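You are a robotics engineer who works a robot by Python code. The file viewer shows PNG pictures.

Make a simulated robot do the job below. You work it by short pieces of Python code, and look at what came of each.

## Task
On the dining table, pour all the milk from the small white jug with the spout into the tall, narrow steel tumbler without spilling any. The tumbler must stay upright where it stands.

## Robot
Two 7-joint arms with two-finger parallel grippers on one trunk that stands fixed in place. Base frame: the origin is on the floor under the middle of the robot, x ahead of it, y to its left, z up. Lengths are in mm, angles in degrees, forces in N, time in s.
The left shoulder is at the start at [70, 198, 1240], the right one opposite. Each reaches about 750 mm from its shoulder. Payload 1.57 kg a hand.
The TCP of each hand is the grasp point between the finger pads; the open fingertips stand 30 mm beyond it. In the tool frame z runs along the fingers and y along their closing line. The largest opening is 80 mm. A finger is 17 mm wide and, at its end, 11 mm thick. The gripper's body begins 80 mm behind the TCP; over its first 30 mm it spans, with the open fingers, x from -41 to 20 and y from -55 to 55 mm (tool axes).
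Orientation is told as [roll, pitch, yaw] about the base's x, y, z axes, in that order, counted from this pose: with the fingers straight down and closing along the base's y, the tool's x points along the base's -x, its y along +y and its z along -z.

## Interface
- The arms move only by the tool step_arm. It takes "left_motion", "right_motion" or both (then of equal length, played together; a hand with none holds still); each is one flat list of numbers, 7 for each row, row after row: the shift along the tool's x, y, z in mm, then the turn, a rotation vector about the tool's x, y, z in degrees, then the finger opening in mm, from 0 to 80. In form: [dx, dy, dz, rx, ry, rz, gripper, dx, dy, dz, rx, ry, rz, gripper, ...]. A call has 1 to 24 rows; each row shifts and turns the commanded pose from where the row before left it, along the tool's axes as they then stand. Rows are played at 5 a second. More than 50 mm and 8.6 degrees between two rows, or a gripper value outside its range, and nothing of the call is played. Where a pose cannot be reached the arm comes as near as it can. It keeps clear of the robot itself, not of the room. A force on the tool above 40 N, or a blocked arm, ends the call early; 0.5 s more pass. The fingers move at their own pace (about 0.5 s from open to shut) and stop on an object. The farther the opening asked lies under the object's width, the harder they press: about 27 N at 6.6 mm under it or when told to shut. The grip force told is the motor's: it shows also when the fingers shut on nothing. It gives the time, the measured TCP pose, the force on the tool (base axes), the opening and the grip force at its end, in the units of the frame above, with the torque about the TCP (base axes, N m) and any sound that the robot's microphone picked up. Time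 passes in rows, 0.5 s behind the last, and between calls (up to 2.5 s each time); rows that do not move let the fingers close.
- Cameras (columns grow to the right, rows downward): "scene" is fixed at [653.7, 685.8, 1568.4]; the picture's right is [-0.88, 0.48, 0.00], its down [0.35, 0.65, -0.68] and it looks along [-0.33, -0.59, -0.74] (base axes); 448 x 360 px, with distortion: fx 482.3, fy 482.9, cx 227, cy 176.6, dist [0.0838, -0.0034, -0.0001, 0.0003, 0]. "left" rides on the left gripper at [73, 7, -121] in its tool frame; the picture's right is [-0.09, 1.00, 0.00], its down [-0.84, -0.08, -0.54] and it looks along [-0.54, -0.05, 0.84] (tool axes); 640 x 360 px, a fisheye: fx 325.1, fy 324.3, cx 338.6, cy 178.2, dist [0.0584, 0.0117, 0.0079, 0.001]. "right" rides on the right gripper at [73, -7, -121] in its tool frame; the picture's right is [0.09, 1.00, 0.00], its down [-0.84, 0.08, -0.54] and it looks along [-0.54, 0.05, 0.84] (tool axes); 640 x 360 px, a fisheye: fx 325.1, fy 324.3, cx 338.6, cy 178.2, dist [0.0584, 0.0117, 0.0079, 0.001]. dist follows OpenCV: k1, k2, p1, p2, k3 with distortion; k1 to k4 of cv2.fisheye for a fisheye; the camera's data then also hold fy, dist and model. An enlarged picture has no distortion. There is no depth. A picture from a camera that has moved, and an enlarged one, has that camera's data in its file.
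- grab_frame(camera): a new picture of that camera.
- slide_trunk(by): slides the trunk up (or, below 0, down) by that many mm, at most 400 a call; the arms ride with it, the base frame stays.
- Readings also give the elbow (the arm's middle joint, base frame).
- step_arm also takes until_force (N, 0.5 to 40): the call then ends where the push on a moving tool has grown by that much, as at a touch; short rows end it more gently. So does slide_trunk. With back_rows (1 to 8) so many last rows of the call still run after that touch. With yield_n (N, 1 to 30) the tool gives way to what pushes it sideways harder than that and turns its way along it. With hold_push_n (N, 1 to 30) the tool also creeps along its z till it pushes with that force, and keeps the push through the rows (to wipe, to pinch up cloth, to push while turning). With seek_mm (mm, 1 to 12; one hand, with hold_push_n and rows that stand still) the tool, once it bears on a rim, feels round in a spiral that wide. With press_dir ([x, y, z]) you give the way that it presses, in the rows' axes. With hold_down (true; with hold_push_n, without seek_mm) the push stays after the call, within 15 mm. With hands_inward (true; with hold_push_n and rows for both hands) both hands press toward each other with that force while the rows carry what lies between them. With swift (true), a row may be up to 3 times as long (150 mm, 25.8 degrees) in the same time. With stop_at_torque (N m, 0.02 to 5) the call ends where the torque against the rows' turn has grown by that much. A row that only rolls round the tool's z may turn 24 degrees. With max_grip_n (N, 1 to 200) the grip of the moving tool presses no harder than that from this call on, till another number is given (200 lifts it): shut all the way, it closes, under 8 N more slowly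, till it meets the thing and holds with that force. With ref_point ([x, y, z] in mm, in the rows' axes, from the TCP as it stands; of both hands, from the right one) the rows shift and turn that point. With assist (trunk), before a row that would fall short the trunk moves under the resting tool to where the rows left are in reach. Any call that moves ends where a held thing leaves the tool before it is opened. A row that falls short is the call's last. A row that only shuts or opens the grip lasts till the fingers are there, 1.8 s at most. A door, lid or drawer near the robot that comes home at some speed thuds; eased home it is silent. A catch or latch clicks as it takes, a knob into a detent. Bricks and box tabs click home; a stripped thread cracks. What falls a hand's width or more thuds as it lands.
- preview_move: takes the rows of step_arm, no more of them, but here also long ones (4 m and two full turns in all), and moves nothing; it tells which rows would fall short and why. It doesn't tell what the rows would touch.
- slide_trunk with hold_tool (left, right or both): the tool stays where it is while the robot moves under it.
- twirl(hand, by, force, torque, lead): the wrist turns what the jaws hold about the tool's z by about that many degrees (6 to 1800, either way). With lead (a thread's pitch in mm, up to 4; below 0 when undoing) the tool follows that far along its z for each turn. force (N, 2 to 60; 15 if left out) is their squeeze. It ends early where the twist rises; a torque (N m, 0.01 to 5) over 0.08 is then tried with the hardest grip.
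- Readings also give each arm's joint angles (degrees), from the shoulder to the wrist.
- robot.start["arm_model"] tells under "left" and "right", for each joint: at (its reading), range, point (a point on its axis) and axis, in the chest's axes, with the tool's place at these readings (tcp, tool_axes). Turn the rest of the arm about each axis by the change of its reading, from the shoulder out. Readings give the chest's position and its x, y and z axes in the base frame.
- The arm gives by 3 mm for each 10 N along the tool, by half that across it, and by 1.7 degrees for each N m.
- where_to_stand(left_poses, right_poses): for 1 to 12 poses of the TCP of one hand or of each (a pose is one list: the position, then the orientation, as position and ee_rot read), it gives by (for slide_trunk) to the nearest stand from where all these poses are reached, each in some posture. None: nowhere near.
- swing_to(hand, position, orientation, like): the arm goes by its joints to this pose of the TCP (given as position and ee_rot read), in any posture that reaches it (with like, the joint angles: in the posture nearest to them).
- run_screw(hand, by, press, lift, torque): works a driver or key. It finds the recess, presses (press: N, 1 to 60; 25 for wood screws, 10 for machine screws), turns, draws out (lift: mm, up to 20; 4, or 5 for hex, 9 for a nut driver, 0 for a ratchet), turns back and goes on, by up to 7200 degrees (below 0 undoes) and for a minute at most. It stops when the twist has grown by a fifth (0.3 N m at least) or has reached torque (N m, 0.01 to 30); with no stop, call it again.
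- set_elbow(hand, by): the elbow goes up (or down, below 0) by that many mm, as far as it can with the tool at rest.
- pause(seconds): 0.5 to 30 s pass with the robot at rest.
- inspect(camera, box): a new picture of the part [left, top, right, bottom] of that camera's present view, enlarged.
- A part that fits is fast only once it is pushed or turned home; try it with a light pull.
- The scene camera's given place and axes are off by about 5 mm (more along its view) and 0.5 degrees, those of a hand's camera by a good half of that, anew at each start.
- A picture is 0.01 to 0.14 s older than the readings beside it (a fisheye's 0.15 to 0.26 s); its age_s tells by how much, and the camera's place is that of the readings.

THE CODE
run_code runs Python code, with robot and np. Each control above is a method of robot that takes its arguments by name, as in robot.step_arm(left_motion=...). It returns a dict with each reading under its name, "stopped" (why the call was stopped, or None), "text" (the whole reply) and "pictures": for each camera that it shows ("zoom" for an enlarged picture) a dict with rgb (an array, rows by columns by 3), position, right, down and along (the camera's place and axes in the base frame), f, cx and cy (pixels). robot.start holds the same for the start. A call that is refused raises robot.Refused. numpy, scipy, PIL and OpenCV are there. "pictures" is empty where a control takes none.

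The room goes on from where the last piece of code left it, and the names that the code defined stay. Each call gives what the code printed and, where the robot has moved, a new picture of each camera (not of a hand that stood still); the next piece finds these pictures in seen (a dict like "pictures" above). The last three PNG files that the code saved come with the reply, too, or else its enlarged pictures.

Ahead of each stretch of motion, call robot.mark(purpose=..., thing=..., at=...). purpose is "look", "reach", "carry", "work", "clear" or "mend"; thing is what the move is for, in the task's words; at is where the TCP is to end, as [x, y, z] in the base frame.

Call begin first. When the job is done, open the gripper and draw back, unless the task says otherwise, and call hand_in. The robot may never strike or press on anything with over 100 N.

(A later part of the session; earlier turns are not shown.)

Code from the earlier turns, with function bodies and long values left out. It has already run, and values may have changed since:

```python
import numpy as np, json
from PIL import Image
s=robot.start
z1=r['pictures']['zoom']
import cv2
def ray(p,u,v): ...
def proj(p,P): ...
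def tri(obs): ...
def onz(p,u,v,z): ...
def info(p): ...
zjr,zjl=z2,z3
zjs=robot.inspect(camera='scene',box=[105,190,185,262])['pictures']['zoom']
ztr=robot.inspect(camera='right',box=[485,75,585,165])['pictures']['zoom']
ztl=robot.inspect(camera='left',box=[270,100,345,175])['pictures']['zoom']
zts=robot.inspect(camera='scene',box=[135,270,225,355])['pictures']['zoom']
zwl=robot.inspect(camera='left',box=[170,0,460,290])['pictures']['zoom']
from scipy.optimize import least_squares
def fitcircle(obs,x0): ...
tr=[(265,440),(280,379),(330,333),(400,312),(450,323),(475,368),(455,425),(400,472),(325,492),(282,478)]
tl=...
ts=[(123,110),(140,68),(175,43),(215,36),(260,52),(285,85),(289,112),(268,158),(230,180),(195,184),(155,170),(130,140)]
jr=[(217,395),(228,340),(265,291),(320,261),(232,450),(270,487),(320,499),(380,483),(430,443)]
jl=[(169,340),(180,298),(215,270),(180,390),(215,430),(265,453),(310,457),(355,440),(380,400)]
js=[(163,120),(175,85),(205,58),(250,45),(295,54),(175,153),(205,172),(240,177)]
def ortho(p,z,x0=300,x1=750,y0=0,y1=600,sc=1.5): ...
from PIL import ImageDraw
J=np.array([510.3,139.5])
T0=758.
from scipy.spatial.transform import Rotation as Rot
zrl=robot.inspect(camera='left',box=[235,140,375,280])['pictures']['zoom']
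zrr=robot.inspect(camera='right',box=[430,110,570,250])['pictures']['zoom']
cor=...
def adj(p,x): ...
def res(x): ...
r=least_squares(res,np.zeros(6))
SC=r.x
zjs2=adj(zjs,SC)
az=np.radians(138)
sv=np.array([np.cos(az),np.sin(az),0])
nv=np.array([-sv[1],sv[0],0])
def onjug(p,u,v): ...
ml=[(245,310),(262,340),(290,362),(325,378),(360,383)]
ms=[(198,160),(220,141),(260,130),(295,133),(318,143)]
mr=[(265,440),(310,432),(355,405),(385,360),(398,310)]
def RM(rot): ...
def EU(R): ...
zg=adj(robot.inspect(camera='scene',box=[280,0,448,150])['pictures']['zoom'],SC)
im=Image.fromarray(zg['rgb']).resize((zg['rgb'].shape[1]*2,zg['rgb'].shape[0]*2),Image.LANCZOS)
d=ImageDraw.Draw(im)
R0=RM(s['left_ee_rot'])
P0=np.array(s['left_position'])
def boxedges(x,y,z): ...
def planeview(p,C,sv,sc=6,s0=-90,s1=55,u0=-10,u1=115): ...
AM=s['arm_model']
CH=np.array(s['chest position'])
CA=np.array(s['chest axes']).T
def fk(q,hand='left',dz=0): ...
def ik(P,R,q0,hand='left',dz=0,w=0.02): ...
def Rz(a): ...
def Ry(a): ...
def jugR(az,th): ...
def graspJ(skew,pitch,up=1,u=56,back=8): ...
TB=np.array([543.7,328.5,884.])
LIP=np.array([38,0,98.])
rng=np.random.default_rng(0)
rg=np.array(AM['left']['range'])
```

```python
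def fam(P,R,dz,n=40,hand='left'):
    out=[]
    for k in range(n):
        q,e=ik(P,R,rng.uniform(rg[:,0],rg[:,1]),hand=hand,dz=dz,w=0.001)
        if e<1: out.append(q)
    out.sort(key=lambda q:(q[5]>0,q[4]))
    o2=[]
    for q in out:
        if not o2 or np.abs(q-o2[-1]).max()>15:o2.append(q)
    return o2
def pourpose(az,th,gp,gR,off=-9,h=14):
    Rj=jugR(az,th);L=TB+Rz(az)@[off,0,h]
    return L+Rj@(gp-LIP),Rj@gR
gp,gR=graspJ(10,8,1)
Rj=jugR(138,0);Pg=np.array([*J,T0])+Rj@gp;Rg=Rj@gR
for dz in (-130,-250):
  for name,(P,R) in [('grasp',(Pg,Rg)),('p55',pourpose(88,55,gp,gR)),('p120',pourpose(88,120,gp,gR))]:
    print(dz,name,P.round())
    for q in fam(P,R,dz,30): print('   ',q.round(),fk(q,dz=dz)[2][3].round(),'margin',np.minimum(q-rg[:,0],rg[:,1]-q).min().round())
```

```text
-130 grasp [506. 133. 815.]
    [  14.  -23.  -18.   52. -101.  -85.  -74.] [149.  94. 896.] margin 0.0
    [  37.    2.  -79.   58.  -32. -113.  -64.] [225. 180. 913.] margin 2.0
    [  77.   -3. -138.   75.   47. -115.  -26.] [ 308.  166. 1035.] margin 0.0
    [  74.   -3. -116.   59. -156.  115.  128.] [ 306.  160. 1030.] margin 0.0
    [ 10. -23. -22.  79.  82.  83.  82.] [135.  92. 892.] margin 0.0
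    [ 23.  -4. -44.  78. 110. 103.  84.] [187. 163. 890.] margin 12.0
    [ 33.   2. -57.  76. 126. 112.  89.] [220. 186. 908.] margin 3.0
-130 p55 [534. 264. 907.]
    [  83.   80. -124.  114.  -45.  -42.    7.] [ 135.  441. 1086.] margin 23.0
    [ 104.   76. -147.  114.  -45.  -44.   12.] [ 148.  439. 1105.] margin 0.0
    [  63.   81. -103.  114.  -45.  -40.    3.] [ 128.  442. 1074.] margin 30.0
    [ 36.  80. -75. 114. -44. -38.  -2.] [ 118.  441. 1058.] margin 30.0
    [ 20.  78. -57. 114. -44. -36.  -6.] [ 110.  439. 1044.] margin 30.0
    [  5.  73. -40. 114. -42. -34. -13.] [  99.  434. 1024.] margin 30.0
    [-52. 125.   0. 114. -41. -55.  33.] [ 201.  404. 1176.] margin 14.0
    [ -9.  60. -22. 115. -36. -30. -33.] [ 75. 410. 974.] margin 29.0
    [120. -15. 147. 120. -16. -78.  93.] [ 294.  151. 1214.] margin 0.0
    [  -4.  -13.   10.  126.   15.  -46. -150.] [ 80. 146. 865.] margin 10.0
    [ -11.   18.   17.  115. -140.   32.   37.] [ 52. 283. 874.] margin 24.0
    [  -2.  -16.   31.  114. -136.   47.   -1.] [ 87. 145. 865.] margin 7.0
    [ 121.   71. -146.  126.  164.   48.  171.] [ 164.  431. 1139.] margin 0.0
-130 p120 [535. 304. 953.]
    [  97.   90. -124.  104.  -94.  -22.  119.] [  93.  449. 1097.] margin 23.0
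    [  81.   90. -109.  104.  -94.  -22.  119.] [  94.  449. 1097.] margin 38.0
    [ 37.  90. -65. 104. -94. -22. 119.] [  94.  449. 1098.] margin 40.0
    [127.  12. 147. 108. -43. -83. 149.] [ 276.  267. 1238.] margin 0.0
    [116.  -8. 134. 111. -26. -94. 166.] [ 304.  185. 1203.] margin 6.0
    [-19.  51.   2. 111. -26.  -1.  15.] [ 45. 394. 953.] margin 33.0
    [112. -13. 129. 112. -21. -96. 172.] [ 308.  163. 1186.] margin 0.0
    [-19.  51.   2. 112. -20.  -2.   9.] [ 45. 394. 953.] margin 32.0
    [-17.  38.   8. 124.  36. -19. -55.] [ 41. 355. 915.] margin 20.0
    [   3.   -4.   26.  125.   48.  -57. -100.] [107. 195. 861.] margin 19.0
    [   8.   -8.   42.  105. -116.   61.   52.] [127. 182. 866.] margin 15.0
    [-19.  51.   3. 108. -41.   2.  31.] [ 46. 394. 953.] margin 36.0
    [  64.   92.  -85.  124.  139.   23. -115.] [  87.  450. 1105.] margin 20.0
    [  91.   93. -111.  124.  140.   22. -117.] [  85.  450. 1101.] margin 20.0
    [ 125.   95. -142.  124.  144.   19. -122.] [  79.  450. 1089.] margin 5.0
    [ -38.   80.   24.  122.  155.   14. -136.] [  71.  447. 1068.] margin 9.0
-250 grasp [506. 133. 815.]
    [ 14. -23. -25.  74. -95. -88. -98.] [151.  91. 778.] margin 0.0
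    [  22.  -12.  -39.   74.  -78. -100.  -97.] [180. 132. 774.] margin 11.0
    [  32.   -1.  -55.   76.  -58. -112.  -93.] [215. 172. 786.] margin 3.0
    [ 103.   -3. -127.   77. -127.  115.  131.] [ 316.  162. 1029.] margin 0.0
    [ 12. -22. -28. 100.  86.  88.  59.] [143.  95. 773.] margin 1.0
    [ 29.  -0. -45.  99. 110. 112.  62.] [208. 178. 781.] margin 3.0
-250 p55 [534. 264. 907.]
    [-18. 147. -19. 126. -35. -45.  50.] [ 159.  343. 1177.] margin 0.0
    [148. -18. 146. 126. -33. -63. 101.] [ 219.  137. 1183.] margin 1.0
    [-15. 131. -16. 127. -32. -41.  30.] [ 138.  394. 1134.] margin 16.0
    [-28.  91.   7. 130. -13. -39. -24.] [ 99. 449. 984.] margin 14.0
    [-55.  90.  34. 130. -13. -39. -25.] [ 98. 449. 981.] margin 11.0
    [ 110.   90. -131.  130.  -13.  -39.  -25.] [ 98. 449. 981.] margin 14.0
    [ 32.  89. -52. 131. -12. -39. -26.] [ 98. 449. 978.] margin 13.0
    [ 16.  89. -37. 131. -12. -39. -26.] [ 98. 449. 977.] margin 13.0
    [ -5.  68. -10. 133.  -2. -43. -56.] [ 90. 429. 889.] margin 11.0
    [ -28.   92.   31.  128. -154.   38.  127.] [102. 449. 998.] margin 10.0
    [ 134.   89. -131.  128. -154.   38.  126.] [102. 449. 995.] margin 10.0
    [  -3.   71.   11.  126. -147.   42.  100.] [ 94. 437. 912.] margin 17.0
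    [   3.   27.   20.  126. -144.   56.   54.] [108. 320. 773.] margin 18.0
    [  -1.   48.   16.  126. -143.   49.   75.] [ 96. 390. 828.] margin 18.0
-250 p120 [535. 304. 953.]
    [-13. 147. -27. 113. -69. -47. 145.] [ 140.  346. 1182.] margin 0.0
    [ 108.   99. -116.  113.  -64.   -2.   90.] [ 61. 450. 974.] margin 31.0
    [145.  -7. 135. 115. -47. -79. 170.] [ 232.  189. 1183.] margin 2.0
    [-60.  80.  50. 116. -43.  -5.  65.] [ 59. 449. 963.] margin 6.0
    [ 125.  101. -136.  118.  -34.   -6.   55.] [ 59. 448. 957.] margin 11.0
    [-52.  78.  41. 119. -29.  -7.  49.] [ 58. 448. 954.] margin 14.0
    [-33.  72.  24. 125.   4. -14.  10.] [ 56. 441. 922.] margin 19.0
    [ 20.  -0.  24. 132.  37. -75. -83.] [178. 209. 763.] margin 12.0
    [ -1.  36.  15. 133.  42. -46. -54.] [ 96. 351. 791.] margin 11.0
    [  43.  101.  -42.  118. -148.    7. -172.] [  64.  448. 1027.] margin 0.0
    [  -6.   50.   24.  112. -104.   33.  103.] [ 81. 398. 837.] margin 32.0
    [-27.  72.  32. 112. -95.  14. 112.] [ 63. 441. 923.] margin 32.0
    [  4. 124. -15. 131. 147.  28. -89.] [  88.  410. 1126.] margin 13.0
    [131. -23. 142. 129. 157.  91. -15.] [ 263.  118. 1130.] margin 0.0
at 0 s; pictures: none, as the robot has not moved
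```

```python
def sd_poly(P,poly,z0,z1):
    poly=np.array(poly,float);n=len(poly);d=np.full(len(P),1e9);sg=[]
    for i in range(n):
        a,b=poly[i],poly[(i+1)%n];e=b-a;w=P[:,:2]-a;t=np.clip(w@e/(e@e),0,1)
        d=np.minimum(d,np.linalg.norm(w-t[:,None]*e,axis=1));sg.append(e[0]*w[:,1]-e[1]*w[:,0]>0)
    sg=np.array(sg);ins=sg.all(0)|(~sg).all(0);d=np.where(ins,-d,d)
    dz=np.maximum(z0-P[:,2],P[:,2]-z1)
    return np.hypot(np.maximum(d,0),np.maximum(dz,0))+np.minimum(np.maximum(d,dz),0)
def sd_cyl(P,c,r,z0,z1):
    d=np.linalg.norm(P[:,:2]-c,axis=1)-r;dz=np.maximum(z0-P[:,2],P[:,2]-z1)
    return np.hypot(np.maximum(d,0),np.maximum(dz,0))+np.minimum(np.maximum(d,dz),0)
OBS={'rusks':lambda P:sd_poly(P,[(584,300),(656,193),(823,300),(751,407)],758,904),
'tray':lambda P:sd_poly(P,[(603,298),(668,204),(808,300),(738,396)],904,930),
'wbox':lambda P:sd_poly(P,[(397,273),(575,427),(478,537),(298,387)],758,853),
'sbox':lambda P:sd_poly(P,[(410,351),(499,414),(465,459),(373,400)],850,877),
'bread':lambda P:sd_cyl(P,[623,528],48,758,990),
'tumb':lambda P:sd_cyl(P,TB[:2],29.5,758,TB[2]),
'table':lambda P:sd_poly(P,[(545,50),(100,450),(700,1100),(1150,700)],500,758)}
def boxpts(x,y,z,st=6):
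    g=[np.linspace(a,b,max(2,int(abs(b-a)/st)+1)) for a,b in (x,y,z)]
    return np.stack(np.meshgrid(*g),-1).reshape(-1,3)
def grippts(gap):
    h=gap/2
    return np.vstack([boxpts((-8.5,8.5),(sg*h,sg*(h+11)),(-10,30),4) for sg in(1,-1)]+[boxpts((-10,10),(sg*h,sg*(h+15)),(-80,-10)) for sg in(1,-1)]+[boxpts((-41,20),(-h-15,h+15),(-110,-80)),boxpts((-45,45),(-48,48),(-250,-110),10),boxpts((30,100),(-20,34),(-165,-100),8)])
PU=[0,4,12,20,28,36,44,52,60,70,80,88,99];PR=[24,27,30.4,33,35.4,36.7,36.5,35.2,33,30,28,28,31]
def jugpts():
    o=[]
    for u in np.arange(0,100,3.):
        r=np.interp(u,PU,PR)
        for a in np.radians(np.arange(-180,180,8)):
            rr=r+8*np.clip((u-78)/20,0,1)*np.exp(-(a/.4)**2);o.append([rr*np.cos(a),rr*np.sin(a),u])
    for sq,u in [(-45,93),(-60,89),(-72,75),(-77,58),(-70,41),(-55,29)]:o+= [[sq,6,u],[sq,-6,u]]
    return np.array(o)
JP=jugpts()
def clear(pts,lim=60): 
    o={k:round(float(f(pts).min())) for k,f in OBS.items()}
    return {k:v for k,v in o.items() if v<lim}
GP=grippts(72)
for skew,pitch in[(10,5),(8,0),(12,0),(10,10)]:
  gp,gR=graspJ(skew,pitch,1,back=8)
  for az_ in (80,88):
    print('skew',skew,'pitch',pitch,'az',az_)
    for th in (48,55,70,90,120):
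        P,R=pourpose(az_,th,gp,gR,off=-11);Rj=R@gR.T;O=P-Rj@gp
        print('  ',th,P.round(),'grip',clear(GP@R.T+P),'jug',clear(JP@Rj.T+O))
```

```text
skew 10 pitch 5 az 80
   48 [524. 263. 900.] grip {'rusks': 32, 'tray': 59, 'wbox': 3, 'sbox': 33, 'tumb': 0} jug {'rusks': 22, 'tray': 35, 'tumb': 7}
   55 [524. 263. 907.] grip {'rusks': 33, 'tray': 58, 'wbox': 11, 'sbox': 34, 'tumb': 4} jug {'rusks': 22, 'tray': 34, 'tumb': 10}
   70 [525. 268. 921.] grip {'rusks': 36, 'tray': 57, 'wbox': 29, 'sbox': 36, 'tumb': 10} jug {'rusks': 24, 'tray': 33, 'tumb': 14}
   90 [527. 278. 937.] grip {'rusks': 38, 'tray': 55, 'wbox': 47, 'sbox': 33, 'tumb': 16} jug {'rusks': 26, 'tray': 34, 'tumb': 13}
   120 [531. 303. 953.] grip {'rusks': 37, 'tray': 53, 'wbox': 42, 'sbox': 18, 'tumb': 28} jug {'rusks': 30, 'tray': 35, 'tumb': 13}
skew 10 pitch 5 az 88
   48 [533. 261. 900.] grip {'rusks': 27, 'tray': 54, 'wbox': 16, 'sbox': 47, 'tumb': 0} jug {'rusks': 18, 'tray': 30, 'tumb': 7}
   55 [534. 261. 907.] grip {'rusks': 28, 'tray': 53, 'wbox': 23, 'sbox': 46, 'tumb': 4} jug {'rusks': 19, 'tray': 30, 'tumb': 10}
   70 [534. 266. 921.] grip {'rusks': 30, 'tray': 51, 'wbox': 38, 'sbox': 42, 'tumb': 10} jug {'rusks': 21, 'tray': 30, 'tumb': 14}
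   90 [534. 277. 937.] grip {'rusks': 32, 'tray': 48, 'wbox': 49, 'sbox': 37, 'tumb': 16} jug {'rusks': 24, 'tray': 32, 'tumb': 13}
   120 [535. 302. 953.] grip {'rusks': 31, 'tray': 46, 'wbox': 42, 'sbox': 18, 'tumb': 28} jug {'rusks': 30, 'tray': 31, 'tumb': 13}
skew 8 pitch 0 az 80
   48 [524. 263. 899.] grip {'rusks': 30, 'tray': 57, 'wbox': 0, 'sbox': 31, 'tumb': 0} jug {'rusks': 22, 'tray': 35, 'tumb': 7}
   55 [524. 263. 906.] grip {'rusks': 31, 'tray': 57, 'wbox': 7, 'sbox': 31, 'tumb': 3} jug {'rusks': 22, 'tray': 34, 'tumb': 10}
   70 [525. 267. 920.] grip {'rusks': 34, 'tray': 55, 'wbox': 25, 'sbox': 31, 'tumb': 10} jug {'rusks': 24, 'tray': 33, 'tumb': 14}
   90 [527. 278. 937.] grip {'rusks': 36, 'tray': 53, 'wbox': 45, 'sbox': 30, 'tumb': 16} jug {'rusks': 26, 'tray': 34, 'tumb': 13}
   120 [531. 302. 953.] grip {'rusks': 35, 'tray': 51, 'wbox': 45, 'sbox': 21, 'tumb': 27} jug {'rusks': 30, 'tray': 35, 'tumb': 13}
skew 8 pitch 0 az 88
   48 [533. 260. 899.] grip {'rusks': 26, 'tray': 53, 'wbox': 10, 'sbox': 43, 'tumb': 0} jug {'rusks': 18, 'tray': 30, 'tumb': 7}
   55 [533. 261. 906.] grip {'rusks': 26, 'tray': 52, 'wbox': 18, 'sbox': 43, 'tumb': 3} jug {'rusks': 19, 'tray': 30, 'tumb': 10}
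   70 [534. 265. 920.] grip {'rusks': 28, 'tray': 49, 'wbox': 34, 'sbox': 41, 'tumb': 10} jug {'rusks': 21, 'tray': 30, 'tumb': 14}
   90 [534. 276. 937.] grip {'rusks': 30, 'tray': 47, 'wbox': 47, 'sbox': 39, 'tumb': 16} jug {'rusks': 24, 'tray': 32, 'tumb': 13}
   120 [535. 301. 953.] grip {'rusks': 30, 'tray': 45, 'wbox': 45, 'sbox': 21, 'tumb': 27} jug {'rusks': 30, 'tray': 31, 'tumb': 13}
skew 12 pitch 0 az 80
   48 [524. 262. 899.] grip {'rusks': 33, 'wbox': 5, 'sbox': 39, 'tumb': -1} jug {'rusks': 22, 'tray': 35, 'tumb': 7}
   55 [524. 263. 906.] grip {'rusks': 34, 'tray': 59, 'wbox': 13, 'sbox': 40, 'tumb': 3} jug {'rusks': 22, 'tray': 34, 'tumb': 10}
   70 [525. 267. 921.] grip {'rusks': 37, 'tray': 58, 'wbox': 33, 'sbox': 40, 'tumb': 9} jug {'rusks': 24, 'tray': 33, 'tumb': 14}
   90 [527. 278. 938.] grip {'rusks': 39, 'tray': 56, 'wbox': 51, 'sbox': 39, 'tumb': 15} jug {'rusks': 26, 'tray': 34, 'tumb': 13}
   120 [531. 303. 953.] grip {'rusks': 38, 'tray': 54, 'wbox': 51, 'sbox': 27, 'tumb': 27} jug {'rusks': 30, 'tray': 35, 'tumb': 13}
skew 12 pitch 0 az 88
   48 [533. 260. 899.] grip {'rusks': 28, 'tray': 55, 'wbox': 20, 'sbox': 51, 'tumb': -1} jug {'rusks': 18, 'tray': 30, 'tumb': 7}
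   55 [534. 261. 906.] grip {'rusks': 29, 'tray': 54, 'wbox': 27, 'sbox': 51, 'tumb': 3} jug {'rusks': 19, 'tray': 30, 'tumb': 10}
   70 [534. 265. 921.] grip {'rusks': 31, 'tray': 52, 'wbox': 42, 'sbox': 49, 'tumb': 9} jug {'rusks': 21, 'tray': 30, 'tumb': 14}
   90 [534. 276. 938.] grip {'rusks': 32, 'tray': 50, 'wbox': 53, 'sbox': 46, 'tumb': 15} jug {'rusks': 24, 'tray': 32, 'tumb': 13}
   120 [535. 301. 953.] grip {'rusks': 32, 'tray': 48, 'wbox': 51, 'sbox': 27, 'tumb': 27} jug {'rusks': 30, 'tray': 31, 'tumb': 13}
skew 10 pitch 10 az 80
   48 [524. 263. 900.] grip {'rusks': 31, 'wbox': 8, 'sbox': 33, 'tumb': 1} jug {'rusks': 22, 'tray': 35, 'tumb': 7}
   55 [524. 264. 907.] grip {'rusks': 33, 'tray': 59, 'wbox': 15, 'sbox': 34, 'tumb': 4} jug {'rusks': 22, 'tray': 34, 'tumb': 10}
   70 [525. 268. 921.] grip {'rusks': 37, 'tray': 57, 'wbox': 31, 'sbox': 35, 'tumb': 11} jug {'rusks': 24, 'tray': 33, 'tumb': 14}
   90 [527. 279. 937.] grip {'rusks': 39, 'tray': 56, 'wbox': 47, 'sbox': 31, 'tumb': 17} jug {'rusks': 26, 'tray': 34, 'tumb': 13}
   120 [531. 304. 952.] grip {'rusks': 38, 'tray': 53, 'wbox': 37, 'sbox': 13, 'tumb': 27} jug {'rusks': 30, 'tray': 35, 'tumb': 13}
skew 10 pitch 10 az 88
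   48 [534. 261. 900.] grip {'rusks': 27, 'tray': 55, 'wbox': 15, 'sbox': 46, 'tumb': 1} jug {'rusks': 18, 'tray': 30, 'tumb': 7}
   55 [534. 262. 907.] grip {'rusks': 28, 'tray': 54, 'wbox': 22, 'sbox': 46, 'tumb': 4} jug {'rusks': 19, 'tray': 30, 'tumb': 10}
   70 [534. 266. 921.] grip {'rusks': 31, 'tray': 51, 'wbox': 37, 'sbox': 42, 'tumb': 11} jug {'rusks': 21, 'tray': 30, 'tumb': 14}
   90 [534. 277. 937.] grip {'rusks': 33, 'tray': 49, 'wbox': 48, 'sbox': 34, 'tumb': 17} jug {'rusks': 24, 'tray': 32, 'tumb': 13}
   120 [535. 302. 952.] grip {'rusks': 32, 'tray': 47, 'wbox': 37, 'sbox': 13, 'tumb': 27} jug {'rusks': 30, 'tray': 31, 'tumb': 13}
at 0 s; pictures: none, as the robot has not moved
```

```python
SK,PI,UG=10,6,55
gp,gR=graspJ(SK,PI,1,u=UG,back=85)
Rj=jugR(138,0);Ppre=np.array([*J,T0])+Rj@gp;Rg=Rj@gR
print(Ppre,EU(Rg))
q0=np.array(s['left_joint angles'])
from scipy.spatial import cKDTree
GO=grippts(80)
for dz in (-110,-140,-170):
    q1,e=ik(Ppre,Rg,np.array([18,-14,-33,56,-80,-97,-75.]),dz=dz)
    print(dz,q1.round(),e)
    for hold in (0,1):
        tr_=cKDTree(GO@RM(s['right_ee_rot']).T+np.array(s['right_position'])+[0,0,0 if hold else dz])
        for t in np.linspace(0,1,11):
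            P,R,pts=fk(q0+(q1-q0)*t,dz=dz)
            G=GO@R.T+P
            arm=np.linspace(pts[3],pts[5],10)
            if hold==0: print('  ',round(t,1),P.round(),'z',R[:,2].round(2),'wrist',pts[5].round(),clear(G,100),'jug',round(sd_cyl(G,J,40,758,858).min()),'right',round(tr_.query(G)[0].min()))
            else: print(round(tr_.query(G)[0].min()),end=' ')
    print()
```

```text
[465.50361356  67.810796   821.88491938] [   0.   84. -122.]
-110 [  18.  -23.  -40.   39.  -84. -101.  -66.] 0.009131698421866301
   0.0 [ 355.  406. 1152.] z [ 0.  0. -1.] wrist [ 355.  405. 1362.] {} jug 344 right 297
   0.1 [ 369.  495. 1095.] z [ 0.05  0.04 -1.  ] wrist [ 359.  488. 1304.] {} jug 357 right 381
   0.2 [ 363.  562. 1013.] z [-0.01  0.1  -1.  ] wrist [ 365.  541. 1222.] {} jug 378 right 438
   0.3 [345. 596. 920.] z [-0.15  0.17 -0.97] wrist [ 375.  560. 1124.] {'wbox': 95} jug 388 right 448
   0.4 [324. 596. 833.] z [-0.31  0.26 -0.91] wrist [ 390.  541. 1025.] {'wbox': 55, 'sbox': 90, 'table': 32} jug 354 right 424
   0.5 [314. 568. 765.] z [-0.45  0.39 -0.8 ] wrist [407. 485. 934.] {'wbox': -6, 'sbox': 11, 'bread': 99, 'table': -36} jug 258 right 373
   0.6 [322. 516. 720.] z [-0.48  0.57 -0.67] wrist [423. 396. 860.] {'wbox': -47, 'sbox': -13, 'tumb': 48, 'table': -77} jug 156 right 316
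   0.7 [351. 441. 700.] z [-0.38  0.76 -0.53] wrist [431. 282. 811.] {'rusks': 88, 'wbox': -47, 'sbox': -9, 'tumb': 36, 'table': -90} jug 64 right 252
   0.8 [396. 340. 707.] z [-0.14  0.9  -0.4 ] wrist [426. 150. 791.] {'wbox': -9, 'sbox': 60, 'tumb': 63, 'table': -75} jug -9 right 183
   0.9 [441. 213. 746.] z [ 0.19  0.94 -0.27] wrist [401.  15. 804.] {'wbox': 24, 'tumb': 77, 'table': -30} jug -12 right 131
   1.0 [466.  68. 822.] z [ 0.53  0.84 -0.1 ] wrist [ 355. -109.  844.] {'table': 52} jug 27 right 87
294 381 434 450 437 410 372 332 286 240 195 
-140 [  16.  -22.  -41.   49.  -85. -102.  -73.] 0.003053235149076736
   0.0 [ 355.  406. 1122.] z [ 0.  0. -1.] wrist [ 355.  405. 1332.] {} jug 321 right 297
   0.1 [ 369.  492. 1064.] z [ 0.04  0.05 -1.  ] wrist [ 361.  483. 1273.] {} jug 338 right 376
   0.2 [364. 556. 983.] z [-0.02  0.12 -0.99] wrist [ 368.  532. 1192.] {} jug 365 right 427
   0.3 [350. 589. 895.] z [-0.14  0.2  -0.97] wrist [ 380.  547. 1098.] {'wbox': 82, 'table': 96} jug 369 right 432
   0.4 [334. 589. 812.] z [-0.29  0.3  -0.91] wrist [ 395.  526. 1003.] {'wbox': 36, 'sbox': 72, 'table': 11} jug 329 right 404
   0.5 [328. 562. 747.] z [-0.4   0.44 -0.81] wrist [411. 470. 916.] {'wbox': -22, 'sbox': -6, 'bread': 98, 'tumb': 96, 'table': -54} jug 236 right 352
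   0.6 [339. 509. 704.] z [-0.42  0.61 -0.68] wrist [426. 382. 846.] {'wbox': -47, 'sbox': -13, 'tumb': 34, 'table': -93} jug 143 right 295
   0.7 [368. 433. 686.] z [-0.31  0.78 -0.55] wrist [433. 270. 801.] {'rusks': 96, 'wbox': -47, 'sbox': -10, 'tumb': 40, 'table': -104} jug 53 right 236
   0.8 [410. 332. 697.] z [-0.08  0.9  -0.42] wrist [426. 142. 786.] {'wbox': -3, 'sbox': 70, 'tumb': 60, 'table': -86} jug -6 right 157
   0.9 [448. 207. 741.] z [ 0.23  0.93 -0.29] wrist [400.  11. 801.] {'wbox': 32, 'tumb': 83, 'table': -35} jug -13 right 105
   1.0 [466.  68. 822.] z [ 0.53  0.84 -0.1 ] wrist [ 355. -109.  844.] {'table': 52} jug 27 right 58
294 376 422 435 424 404 374 335 289 243 195 
-170 [  16.  -21.  -42.   56.  -86. -103.  -80.] 0.0012235426063315492
   0.0 [ 355.  406. 1092.] z [ 0.  0. -1.] wrist [ 355.  405. 1302.] {} jug 300 right 297
   0.1 [ 369.  490. 1033.] z [ 0.03  0.05 -1.  ] wrist [ 362.  479. 1243.] {} jug 322 right 373
   0.2 [366. 552. 954.] z [-0.02  0.13 -0.99] wrist [ 370.  524. 1162.] {'wbox': 77, 'sbox': 97} jug 355 right 417
   0.3 [354. 583. 869.] z [-0.14  0.22 -0.97] wrist [ 383.  536. 1071.] {'wbox': 67, 'sbox': 92, 'table': 69} jug 353 right 418
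   0.4 [342. 583. 789.] z [-0.27  0.33 -0.91] wrist [398. 513. 980.] {'wbox': 17, 'sbox': 52, 'table': -12} jug 306 right 388
   0.5 [340. 554. 727.] z [-0.36  0.47 -0.81] wrist [415. 456. 897.] {'wbox': -36, 'sbox': -13, 'tumb': 86, 'table': -74} jug 217 right 334
   0.6 [354. 501. 687.] z [-0.36  0.63 -0.69] wrist [429. 369. 832.] {'rusks': 98, 'wbox': -47, 'sbox': -13, 'tumb': 19, 'table': -110} jug 131 right 275
   0.7 [384. 424. 672.] z [-0.24  0.79 -0.57] wrist [435. 258. 791.] {'wbox': -47, 'sbox': 1, 'tumb': 44, 'table': -118} jug 41 right 218
   0.8 [422. 322. 687.] z [-0.02  0.9  -0.44] wrist [427. 134. 779.] {'wbox': 1, 'sbox': 81, 'tumb': 61, 'table': -96} jug -5 right 131
   0.9 [455. 200. 736.] z [ 0.26  0.92 -0.3 ] wrist [400.   7. 798.] {'wbox': 42, 'tumb': 90, 'table': -40} jug -10 right 78
   1.0 [466.  68. 822.] z [ 0.53  0.84 -0.1 ] wrist [ 355. -109.  844.] {'table': 52} jug 27 right 31
296 371 413 424 415 402 377 338 293 246 195
at 0 s; pictures: none, as the robot has not moved
```

```python
from scipy.spatial.transform import Slerp
from scipy.interpolate import PchipInterpolator, CubicSpline
def rows_from(poses,g):
    out=[];g=np.broadcast_to(g,len(poses)-1)
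    for (p0,r0),(p1,r1),gg in zip(poses[:-1],poses[1:],g):
        out+=list(r0.T@(p1-p0))+list(Rot.from_matrix(r0.T@r1).as_rotvec(degrees=True))+[gg]
    return [float(v) for v in out]
def rowmax(rows):
    a=np.array(rows).reshape(-1,7);return len(a),np.linalg.norm(a[:,:3],axis=1).max().round(1),np.linalg.norm(a[:,3:6],axis=1).max().round(1)
for dz in (-60,-100,-140):
    q,e=ik(np.array(s['right_position']),RM(s['right_ee_rot']),np.array(s['right_joint angles']),hand='right',dz=dz);print(dz,q.round(),round(e,1))
def approach(Pa,Ra,Pb,Rb,n=24):
    t=np.linspace(0,1,n+1);v=np.minimum(1,np.minimum(np.arange(1,n+1)/3,np.arange(n,0,-1)/4));t=np.r_[0,np.cumsum(v)]/v.sum()
    sl=Slerp([0,1],Rot.from_matrix([Ra,Rb]))
    C=(Pa+Pb)/2+[-50,-60,-10]
    return [((1-a)**2*Pa+2*a*(1-a)*C+a*a*Pb,sl(a).as_matrix()) for a in t]
for sk,back in[(10,80),(5,75),(0,75)]:
    gp,gR=graspJ(sk,PI,1,u=UG,back=back)
    Ppre=np.array([*J,T0])+Rj@gp;Rg=Rj@gR
    ps=approach(P0,R0,Ppre+[0,0,140],Rg)
    rows=rows_from(ps,80);print(rowmax(rows))
    r=robot.preview_move(left_motion=rows);print(sk,r)
```

```text
-60 [ 102.    9.  -69.   78.   98. -115.   72.] 0.0
-100 [ 112.    7.  -73.   69.  105. -115.   69.] 0.0
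-140 [ 122.    2.  -80.   57.  113. -115.   63.] 0.0
(24, np.float64(25.1), np.float64(6.4))
10 {'stopped': None, 'text': 'left hand would fall short: row 12, 13, 14, 15, 16, 17, 18, 19, 20, 21, 22, 23 (row 12: joint 2, 6 at its end (1 is at the shoulder); short by 13.0 mm and 3.0 degrees; the last pose is in reach with the trunk moved by -50.0 mm; with assist the robot looks for a place from which the rows are in reach)', 'left hand would fall short': 'row 12, 13, 14, 15, 16, 17, 18, 19, 20, 21, 22, 23 (row 12: joint 2, 6 at its end (1 is at the shoulder); short by 13.0 mm and 3.0 degrees; the last pose is in reach with the trunk moved by -50.0 mm; with assist the robot looks for a place from which the rows are in reach)', 'pictures': {}}
(24, np.float64(24.8), np.float64(6.6))
5 {'stopped': None, 'text': 'left hand would fall short: row 12, 13, 14, 15, 16, 17, 18, 19, 20, 21, 22, 23 (row 12: joint 2, 6 at its end (1 is at the shoulder); short by 9.0 mm and 3.0 degrees; another posture of the arm reaches the last pose; with assist the robot looks for a place from which the rows are in reach)', 'left hand would fall short': 'row 12, 13, 14, 15, 16, 17, 18, 19, 20, 21, 22, 23 (row 12: joint 2, 6 at its end (1 is at the shoulder); short by 9.0 mm and 3.0 degrees; another posture of the arm reaches the last pose; with assist the robot looks for a place from which the rows are in reach)', 'pictures': {}}
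(24, np.float64(24.7), np.float64(6.7))
0 {'stopped': None, 'text': 'left hand would fall short: row 12, 13, 14, 15, 16, 17, 18, 19, 20, 21, 22, 23 (row 12: joint 2, 6 at its end (1 is at the shoulder); short by 5.0 mm and 1.0 degrees; another posture of the arm reaches the last pose; with assist the robot looks for a place from which the rows are in reach)', 'left hand would fall short': 'row 12, 13, 14, 15, 16, 17, 18, 19, 20, 21, 22, 23 (row 12: joint 2, 6 at its end (1 is at the shoulder); short by 5.0 mm and 1.0 degrees; another posture of the arm reaches the last pose; with assist the robot looks for a place from which the rows are in reach)', 'pictures': {}}
at 0 s; pictures: scene
```

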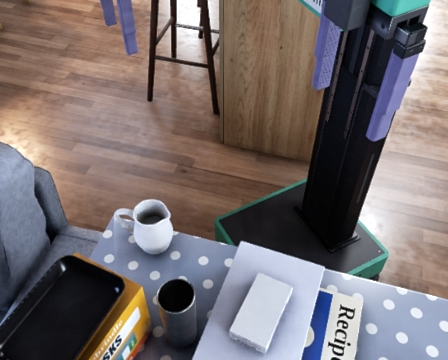

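```python
def track(ps,q,dz,show=True,every=2):
    q=np.array(q,float);qs=[]
    for i,(P,R) in enumerate(ps):
        q,e=ik(P,R,q,dz=dz,w=0.1);qs.append(np.r_[q,e])
        if show and i%every==0:print(i,P.round(),q.round(),round(e,1),fk(q,dz=dz)[2][3].round())
    return np.array(qs)
gp,gR=graspJ(6,PI,1,u=UG,back=75)
Ppre=np.array([*J,T0])+Rj@gp;Rg=Rj@gR
track(approach(P0,R0,Ppre+[0,0,140],Rg),q0,0)
def ease(n,a=3,b=4):
    v=np.minimum(1,np.minimum(np.arange(1,n+1)/a,np.arange(n,0,-1)/b));return np.r_[0,np.cumsum(v)]/v.sum()
def appr2(Pa,Pb,Rb,C,py,pp,n=24):
    e=EU(Rb);out=[];Wa=Pa+[0,0,210];Wb=Pb-210*Rb[:,2];Cc=(Wa+Wb)/2+C
    for a in ease(n):
        R=RM([0,e[1]*(a+pp*a*(1-a)),e[2]*(a+py*a*(1-a))])
        out.append(((1-a)**2*Wa+2*a*(1-a)*Cc+a*a*Wb+210*R[:,2],R))
    return out
import itertools,time
t0=time.time()
for C in ([0,0,0],[0,100,-100],[0,200,-200],[-100,100,-100],[100,100,-100]):
  for py,pp in[(0,0),(.8,0),(.8,.8),(0,.8)]:
    ps=appr2(P0,Ppre+[0,0,140],Rg,np.array(C),py,pp)
    rows=rows_from(ps,80)
    r=robot.preview_move(left_motion=rows);print(C,py,pp,rowmax(rows),r['text'][:220])
print(time.time()-t0)
```

```text
0 [ 357.  406. 1260.] [   6.  115.   22.  101.  122. -111.   20.] 0.0 [  84.  422. 1356.]
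2 [ 358.  386. 1245.] [   4.  116.   23.  107.  121. -109.   21.] 0.0 [  87.  419. 1361.]
4 [ 361.  346. 1216.] [  -3.  122.   26.  117.  121. -104.   21.] 0.0 [ 103.  404. 1382.]
6 [ 365.  309. 1187.] [-12. 131.  31. 124. 120. -99.  22.] 0.0 [ 131.  379. 1406.]
8 [ 371.  273. 1158.] [-22. 142.  36. 127. 118. -96.  23.] 0.0 [ 169.  341. 1423.]
10 [ 379.  240. 1130.] [ -38.  147.   47.  127.  112. -101.   27.] 0.1 [ 221.  318. 1403.]
12 [ 388.  209. 1102.] [ -60.  147.   62.  126.   99. -115.   29.] 7.1 [ 271.  315. 1339.]
14 [ 399.  180. 1074.] [ -66.  147.   62.  130.   88. -115.   22.] 40.9 [ 280.  315. 1319.]
16 [ 412.  153. 1047.] [ -66.  147.   57.  134.   78. -113.   13.] 77.6 [ 280.  316. 1317.]
18 [ 427.  128. 1020.] [ -66.  147.   51.  137.   66. -108.    2.] 110.4 [ 280.  317. 1314.]
20 [443. 105. 994.] [ -66.  147.   45.  138.   52. -103.  -10.] 138.0 [ 280.  319. 1312.]
22 [459.  87. 971.] [-66. 147.  38. 138.  39. -97. -21.] 157.8 [ 280.  321. 1309.]
24 [466.  79. 961.] [-66. 147.  36. 138.  33. -94. -26.] 164.9 [ 279.  322. 1308.]
[0, 0, 0] 0 0 (24, np.float64(35.8), np.float64(7.0)) left hand would fall short: row 16, 17, 18, 19, 20, 21, 22, 23, 24 (row 16: joint 1, 2 at its end (1 is at the shoulder); short by 19.0 mm and 5.0 degrees; another posture of the arm reaches the last pose; with assist th
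[0, 0, 0] 0.8 0 (24, np.float64(29.6), np.float64(10.6)) left hand would fall short: row 16, 17, 18, 19, 20, 21, 22, 23, 24 (row 16: joint 1, 2 at its end (1 is at the shoulder); short by 21.0 mm and 4.0 degrees; another posture of the arm reaches the last pose; with assist th
[0, 0, 0] 0.8 0.8 (24, np.float64(32.4), np.float64(11.9)) left hand would fall short: row 15, 16, 17, 18, 19, 20, 21, 22, 23, 24 (row 15: joint 2, 6 at its end (1 is at the shoulder); short by 21.0 mm and 4.0 degrees; another posture of the arm reaches the last pose; with assis
[0, 0, 0] 0 0.8 (24, np.float64(40.6), np.float64(8.8)) left hand would fall short: row 14, 15, 16, 17, 18, 19, 20, 21, 22, 23, 24 (row 14: joint 2, 6 at its end (1 is at the shoulder); short by 8.0 mm and 2.0 degrees; another posture of the arm reaches the last pose; with as
[0, 100, -100] 0 0 (24, np.float64(41.2), np.float64(7.0)) left hand would fall short: row 16, 17, 18, 19, 20, 21, 22, 23, 24 (row 16: joint 1, 2 at its end (1 is at the shoulder); short by 14.0 mm and 4.0 degrees; another posture of the arm reaches the last pose; with assist th
[0, 100, -100] 0.8 0 (24, np.float64(33.0), np.float64(10.6)) left hand would fall short: row 16, 17, 18, 19, 20, 21, 22, 23, 24 (row 16: joint 1, 2 at its end (1 is at the shoulder); short by 17.0 mm and 3.0 degrees; another posture of the arm reaches the last pose; with assist th
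[0, 100, -100] 0.8 0.8 (24, np.float64(36.0), np.float64(11.9)) left hand would fall short: row 16, 17, 18, 19, 20, 21, 22, 23, 24 (row 16: joint 1, 2, 6 at its end (1 is at the shoulder); short by 21.0 mm and 3.0 degrees; another posture of the arm reaches the last pose; with assist
[0, 100, -100] 0 0.8 (24, np.float64(44.3), np.float64(8.8)) left hand would fall short: row 16, 17, 18, 19, 20, 21, 22, 23, 24 (row 16: joint 2, 6 at its end (1 is at the shoulder); short by 28.0 mm and 6.0 degrees; another posture of the arm reaches the last pose; with assist th
[0, 200, -200] 0 0 (24, np.float64(48.4), np.float64(7.0)) every row is in reach
[0, 200, -200] 0.8 0 (24, np.float64(40.5), np.float64(10.6)) every row is in reach
[0, 200, -200] 0.8 0.8 (24, np.float64(42.1), np.float64(11.9)) left hand would fall short: row 16, 17, 18, 19, 20, 21, 22, 23, 24 (row 16: joint 1, 2 at its end (1 is at the shoulder); short by 29.0 mm and 4.0 degrees; another posture of the arm reaches the last pose; with assist th
[0, 200, -200] 0 0.8 (24, np.float64(50.1), np.float64(8.8)) left hand would fall short: row 16, 17, 18, 19, 20, 21, 22, 23, 24 (row 16: joint 1, 2 at its end (1 is at the shoulder); short by 25.0 mm and 5.0 degrees; another posture of the arm reaches the last pose; with assist th
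[-100, 100, -100] 0 0 (24, np.float64(45.3), np.float64(7.0)) left hand would fall short: row 8, 9, 10, 11, 19, 20, 21, 22, 23, 24 (row 8: joint 2, 4 at its end (1 is at the shoulder); short by 12.0 mm and 4.0 degrees; another posture of the arm reaches the last pose; with assist t
[-100, 100, -100] 0.8 0 (24, np.float64(37.0), np.float64(10.6)) left hand would fall short: row 8, 9, 10, 11, 12, 13, 14, 15, 16, 17, 18, 19, 20, 21, 22, 23, 24 (row 8: joint 2, 4 at its end (1 is at the shoulder); short by 14.0 mm and 6.0 degrees; another posture of the arm reaches 
[-100, 100, -100] 0.8 0.8 (24, np.float64(39.9), np.float64(11.9)) left hand would fall short: row 8, 9, 10, 11, 12, 13, 14, 15, 16, 17, 18, 19, 20, 21, 22, 23, 24 (row 8: joint 2, 4 at its end (1 is at the shoulder); short by 13.0 mm and 9.0 degrees; another posture of the arm reaches 
[-100, 100, -100] 0 0.8 (24, np.float64(48.1), np.float64(8.8)) left hand would fall short: row 8, 9, 10, 11, 12, 13, 14, 15, 16, 17, 18, 19, 20, 21, 22, 23, 24 (row 8: joint 2, 4 at its end (1 is at the shoulder); short by 10.0 mm and 4.0 degrees; another posture of the arm reaches 
[100, 100, -100] 0 0 (24, np.float64(38.1), np.float64(7.0)) left hand would fall short: row 16, 17, 18, 19, 20, 21, 22, 23, 24 (row 16: joint 1, 2 at its end (1 is at the shoulder); short by 24.0 mm and 7.0 degrees; another posture of the arm reaches the last pose; with assist th
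[100, 100, -100] 0.8 0 (24, np.float64(31.7), np.float64(10.6)) left hand would fall short: row 16, 17, 18, 19, 20, 21, 22, 23, 24 (row 16: joint 1, 2 at its end (1 is at the shoulder); short by 27.0 mm and 6.0 degrees; another posture of the arm reaches the last pose; with assist th
[100, 100, -100] 0.8 0.8 (24, np.float64(35.6), np.float64(11.9)) left hand would fall short: row 16, 17, 18, 19, 20, 21, 22, 23, 24 (row 16: joint 1, 2 at its end (1 is at the shoulder); short by 33.0 mm and 5.0 degrees; another posture of the arm reaches the last pose; with assist th
[100, 100, -100] 0 0.8 (24, np.float64(41.6), np.float64(8.8)) left hand would fall short: row 15, 16, 17, 18, 19, 20, 21, 22, 23, 24 (row 15: joint 1, 2, 6 at its end (1 is at the shoulder); short by 6.0 mm and 1.0 degrees; another posture of the arm reaches the last pose; with ass
10.352948904037476
at 0 s; pictures: scene
```

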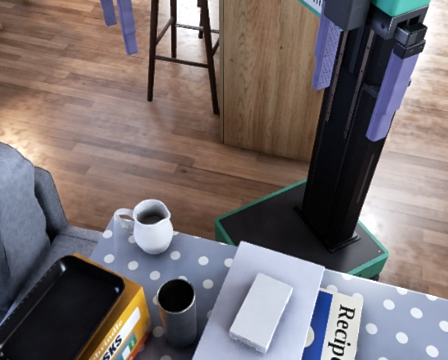

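```python
gpG,_=graspJ(6,PI,1,u=UG,back=8)
for C,py in [([0,200,-200],0),([0,200,-200],0.3),([0,170,-170],0.3),([0,200,-130],0.3),([0,240,-130],0.3),([-30,240,-160],0.3),([0,240,-200],0.3)]:
    ps=appr2(P0,Ppre+[0,0,140],Rg,np.array(C),py,0)
    rows=rows_from(ps,80)
    r=robot.preview_move(left_motion=rows)
    allp=np.vstack([GO@R.T+P for P,R in ps])
    print(C,py,rowmax(rows),r['text'][:100],clear(allp,150),round(sd_cyl(allp,J,40,758,858).min()),round(tr_.query(allp)[0].min()))
ps=appr2(P0,Ppre+[0,0,140],Rg,np.array([0,200,-200]),0.3,0)
print(np.array([p for p,_ in ps]).round()[::2])
up=np.array([0,0,140.])
Pg=np.array([*J,T0])+Rj@gpG
full=ps[::2]+[(Pg+up,Rg),(Pg+up+[0,0,15],Rg)]+[(pourpose(a,th,gpG,gR,off,h)[0]+up,pourpose(a,th,gpG,gR)[1]) for a,th,off,h in [(95,15,-70,25),(88,45,-15,25),(88,70,-12,16),(88,95,-12,12),(88,122,-10,12)]]
print(robot.preview_move(left_motion=rows_from(full,80))['text'])
```

```text
[0, 200, -200] 0 (24, np.float64(48.4), np.float64(7.0)) every row is in reach {'rusks': 140, 'wbox': 60, 'sbox': 40, 'tumb': 94} 74 63
[0, 200, -200] 0.3 (24, np.float64(45.4), np.float64(8.3)) every row is in reach {'rusks': 128, 'tray': 141, 'wbox': 60, 'sbox': 38, 'tumb': 81} 69 63
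[0, 170, -170] 0.3 (24, np.float64(43.1), np.float64(8.3)) left hand would fall short: row 16, 17, 18, 19, 20, 21, 22, 23, 24 (row 16: joint 1, 2 at its end (1 {'rusks': 134, 'tray': 145, 'wbox': 71, 'sbox': 53, 'tumb': 90} 74 62
[0, 200, -130] 0.3 (24, np.float64(45.0), np.float64(8.3)) left hand would fall short: row 17, 18, 19, 20, 21, 22, 23, 24 (row 17: joint 1, 2 at its end (1 is  {'rusks': 133, 'tray': 143, 'wbox': 85, 'sbox': 67, 'tumb': 92} 83 58
[0, 240, -130] 0.3 (24, np.float64(47.9), np.float64(8.3)) left hand would fall short: row 17, 18, 19, 20, 21, 22, 23, 24 (row 17: joint 1, 2 at its end (1 is  {'rusks': 128, 'tray': 139, 'wbox': 85, 'sbox': 66, 'tumb': 87} 84 58
[-30, 240, -160] 0.3 (24, np.float64(48.7), np.float64(8.3)) every row is in reach {'rusks': 133, 'tray': 145, 'wbox': 75, 'sbox': 53, 'tumb': 89} 80 63
[0, 240, -200] 0.3 (24, np.float64(48.3), np.float64(8.3)) every row is in reach {'rusks': 123, 'tray': 137, 'wbox': 60, 'sbox': 36, 'tumb': 75} 72 63
[[ 357.  406. 1260.]
 [ 342.  403. 1220.]
 [ 316.  401. 1148.]
 [ 297.  404. 1087.]
 [ 290.  406. 1037.]
 [ 295.  403.  997.]
 [ 311.  390.  967.]
 [ 336.  364.  947.]
 [ 366.  323.  936.]
 [ 399.  265.  935.]
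 [ 431.  192.  941.]
 [ 457.  115.  954.]
 [ 466.   79.  961.]]
every row is in reach
at 0 s; pictures: scene
```

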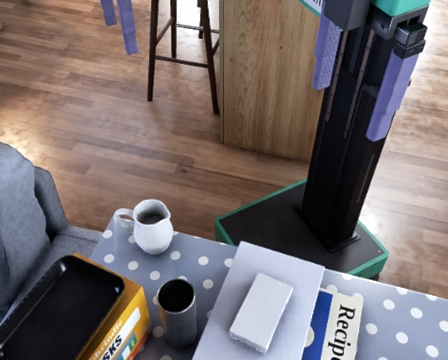

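```python
ps=appr2(P0,Ppre+[0,0,140],Rg,np.array([-30,230,-180]),0.3,0)
rows=rows_from(ps,80);print(rowmax(rows))
pv=robot.preview_move(left_motion=rows)['text'];print(pv)
if pv.startswith('every'):
    robot.mark(purpose='reach',thing='small white jug',at=[float(v) for v in Pg])
    r=robot.step_arm(left_motion=rows);print(r['text'])
```

```text
(24, np.float64(48.2), np.float64(8.3))
every row is in reach
time: 6.2
left_position: [465.3, 79.2, 963.3]
left_ee_rot: [-0.3, 83.7, -126.1]
left_wrist_force: [-0.1, 0.8, -0.1]
left_ft_torque: [0.03, -0.04, 0.03]
left_finger_gap: 80.1
left_gripper_force: 0.0
left_joint angles: [87.1, -17.3, -145.6, 84.9, 66.3, -116.0, -14.7]
left_elbow: [303.0, 110.8, 1206.4]
right_position: [470.8, 5.6, 1155.6]
right_ee_rot: [0.1, 0.0, 0.1]
right_wrist_force: [-0.2, 0.5, -0.1]
right_ft_torque: [-0.01, 0.02, -0.01]
right_finger_gap: 80.2
right_gripper_force: 0.1
right_joint angles: [88.7, 10.9, -64.1, 87.2, 87.1, -115.6, 75.2]
right_elbow: [319.8, -219.0, 1244.3]
left joints allow a turn about the tool's z of: [150.0, -180.0]
trunk travel left (down, up): [-813.0, 127.0]
chest position: [3.6, -1.1, 1239.4]
chest axes: [[1.0, 0.0, -0.003], [0.0, 1.0, 0.0004], [0.003, -0.0004, 1.0]]
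at 6 s; pictures: scene, left
```

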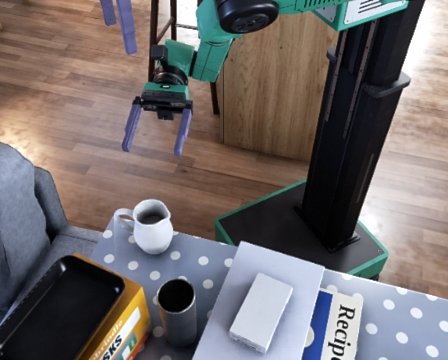

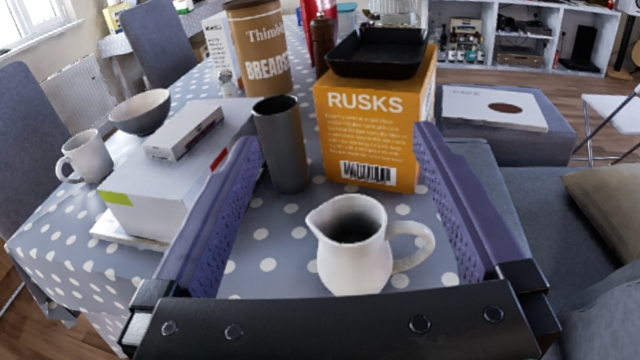

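```python
zj3=robot.inspect(camera='left',box=[295,175,445,305])['pictures']['zoom']
zt3=robot.inspect(camera='left',box=[225,85,345,205])['pictures']['zoom']
info(zj3)
def circ(c,r,z,n=72):
    a=np.linspace(0,2*np.pi,n);return np.stack([c[0]+r*np.cos(a),c[1]+r*np.sin(a),np.full(n,z)],1)
def overlay(p,sets,name,sc=1):
    im=Image.fromarray(p['rgb']);im=im.resize((im.size[0]*sc,im.size[1]*sc),Image.LANCZOS);d=ImageDraw.Draw(im)
    for pts,col in sets:
        for u,v in (proj(p,pts)+.5)*sc-.5: d.ellipse([u-.7,v-.7,u+.7,v+.7],fill=col)
    im.save(name)
overlay(zj3,[(np.vstack([circ(J,r_,T0+u) for u,r_ in zip(PU,PR)]),'red'),(JP[-12:]@Rj.T+[*J,T0],'yellow'),([Rj@LIP+[*J,T0]],'blue')],'a.png')
overlay(zt3,[(np.vstack([circ(TB,29.4,884),circ(TB,27,758)]),'red')],'b.png')
Image.fromarray(zj3['rgb']).save('c.png')
```

```text
{'position': array([ 405.9,  -16.7, 1050.3]), 'right': array([ 0.8007, -0.5921, -0.0909]), 'down': array([-0.4318, -0.4654, -0.7726]), 'along': array([ 0.4151,  0.6579, -0.6284]), 'f': 1297.5, 'cx': 182.4, 'cy': 53.4, 'age_s': 0.168, 'rgb': (640, 640, 3)}
at 6 s; pictures: a.png, b.png, c.png
```

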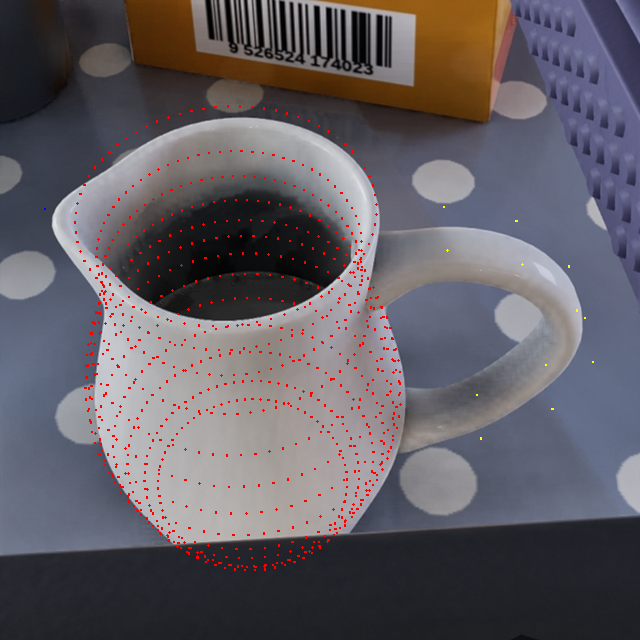

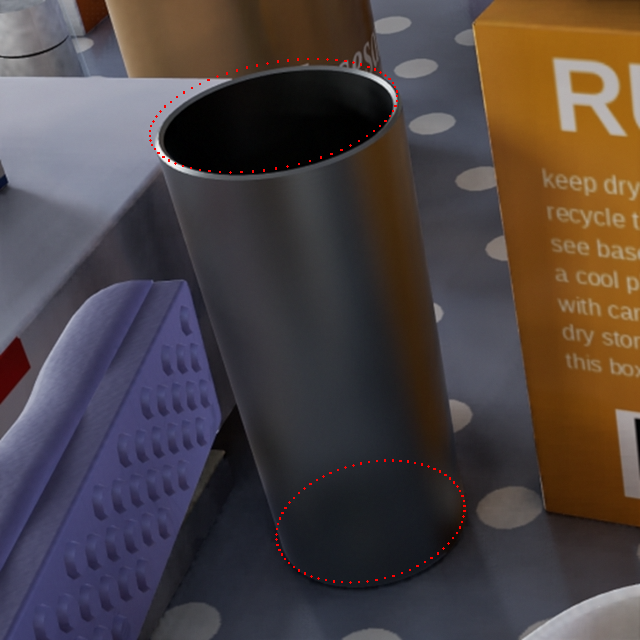

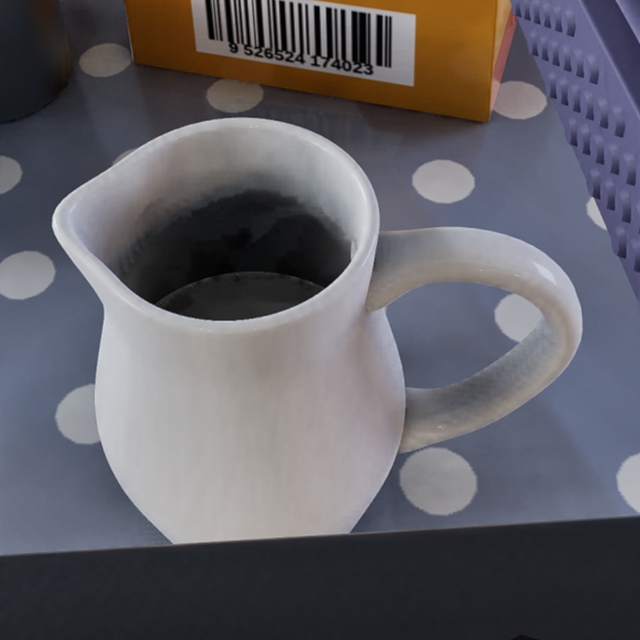

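```python
robot.mark(purpose='reach',thing='small white jug',at=[float(v) for v in Pg])
r=robot.slide_trunk(by=-143,hold_tool='right');print(r['text'])
zj4=robot.inspect(camera='left',box=[240,40,480,280])['pictures']['zoom']
info(zj4)
overlay(zj4,[(np.vstack([circ(J,r_,T0+u) for u,r_ in zip(PU,PR)]),'red'),(JP[-12:]@Rj.T+[*J,T0],'yellow'),([Rj@LIP+[*J,T0]],'blue')],'a.png')
Image.fromarray(zj4['rgb']).save('c.png')
```

```text
time: 8.8
left_position: [464.7, 80.0, 820.8]
left_ee_rot: [-0.3, 83.7, -126.1]
left_wrist_force: [0.2, -0.2, -0.2]
left_ft_torque: [-0.03, 0.04, 0.01]
left_finger_gap: 80.1
left_gripper_force: 0.2
left_joint angles: [87.1, -17.9, -146.4, 84.4, 67.0, -115.3, -14.5]
left_elbow: [301.1, 106.8, 1064.1]
right_position: [470.4, 6.7, 1158.4]
right_ee_rot: [0.0, 0.0, 0.1]
right_wrist_force: [-0.7, -0.1, 0.1]
right_ft_torque: [-0.03, -0.03, -0.01]
right_finger_gap: 80.2
right_gripper_force: 0.1
right_joint angles: [122.3, 2.4, -80.1, 57.3, 113.3, -115.5, 63.0]
right_elbow: [278.3, -178.4, 1237.0]
trunk travel left (down, up): [-670.0, 270.0]
chest position: [2.7, -0.4, 1098.2]
chest axes: [[1.0, 0.0, -0.0029], [0.0, 1.0, 0.0001], [0.0029, -0.0001, 1.0]]
{'position': array([405.2, -15.8, 906.7]), 'right': array([ 0.8015, -0.5909, -0.0926]), 'down': array([-0.4316, -0.4641, -0.7735]), 'along': array([ 0.4141,  0.6599, -0.6269]), 'f': 785.3, 'cx': 258.6, 'cy': 372.1, 'age_s': 0.167, 'rgb': (640, 640, 3)}
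at 9 s; pictures: scene, left, a.png, c.png
```

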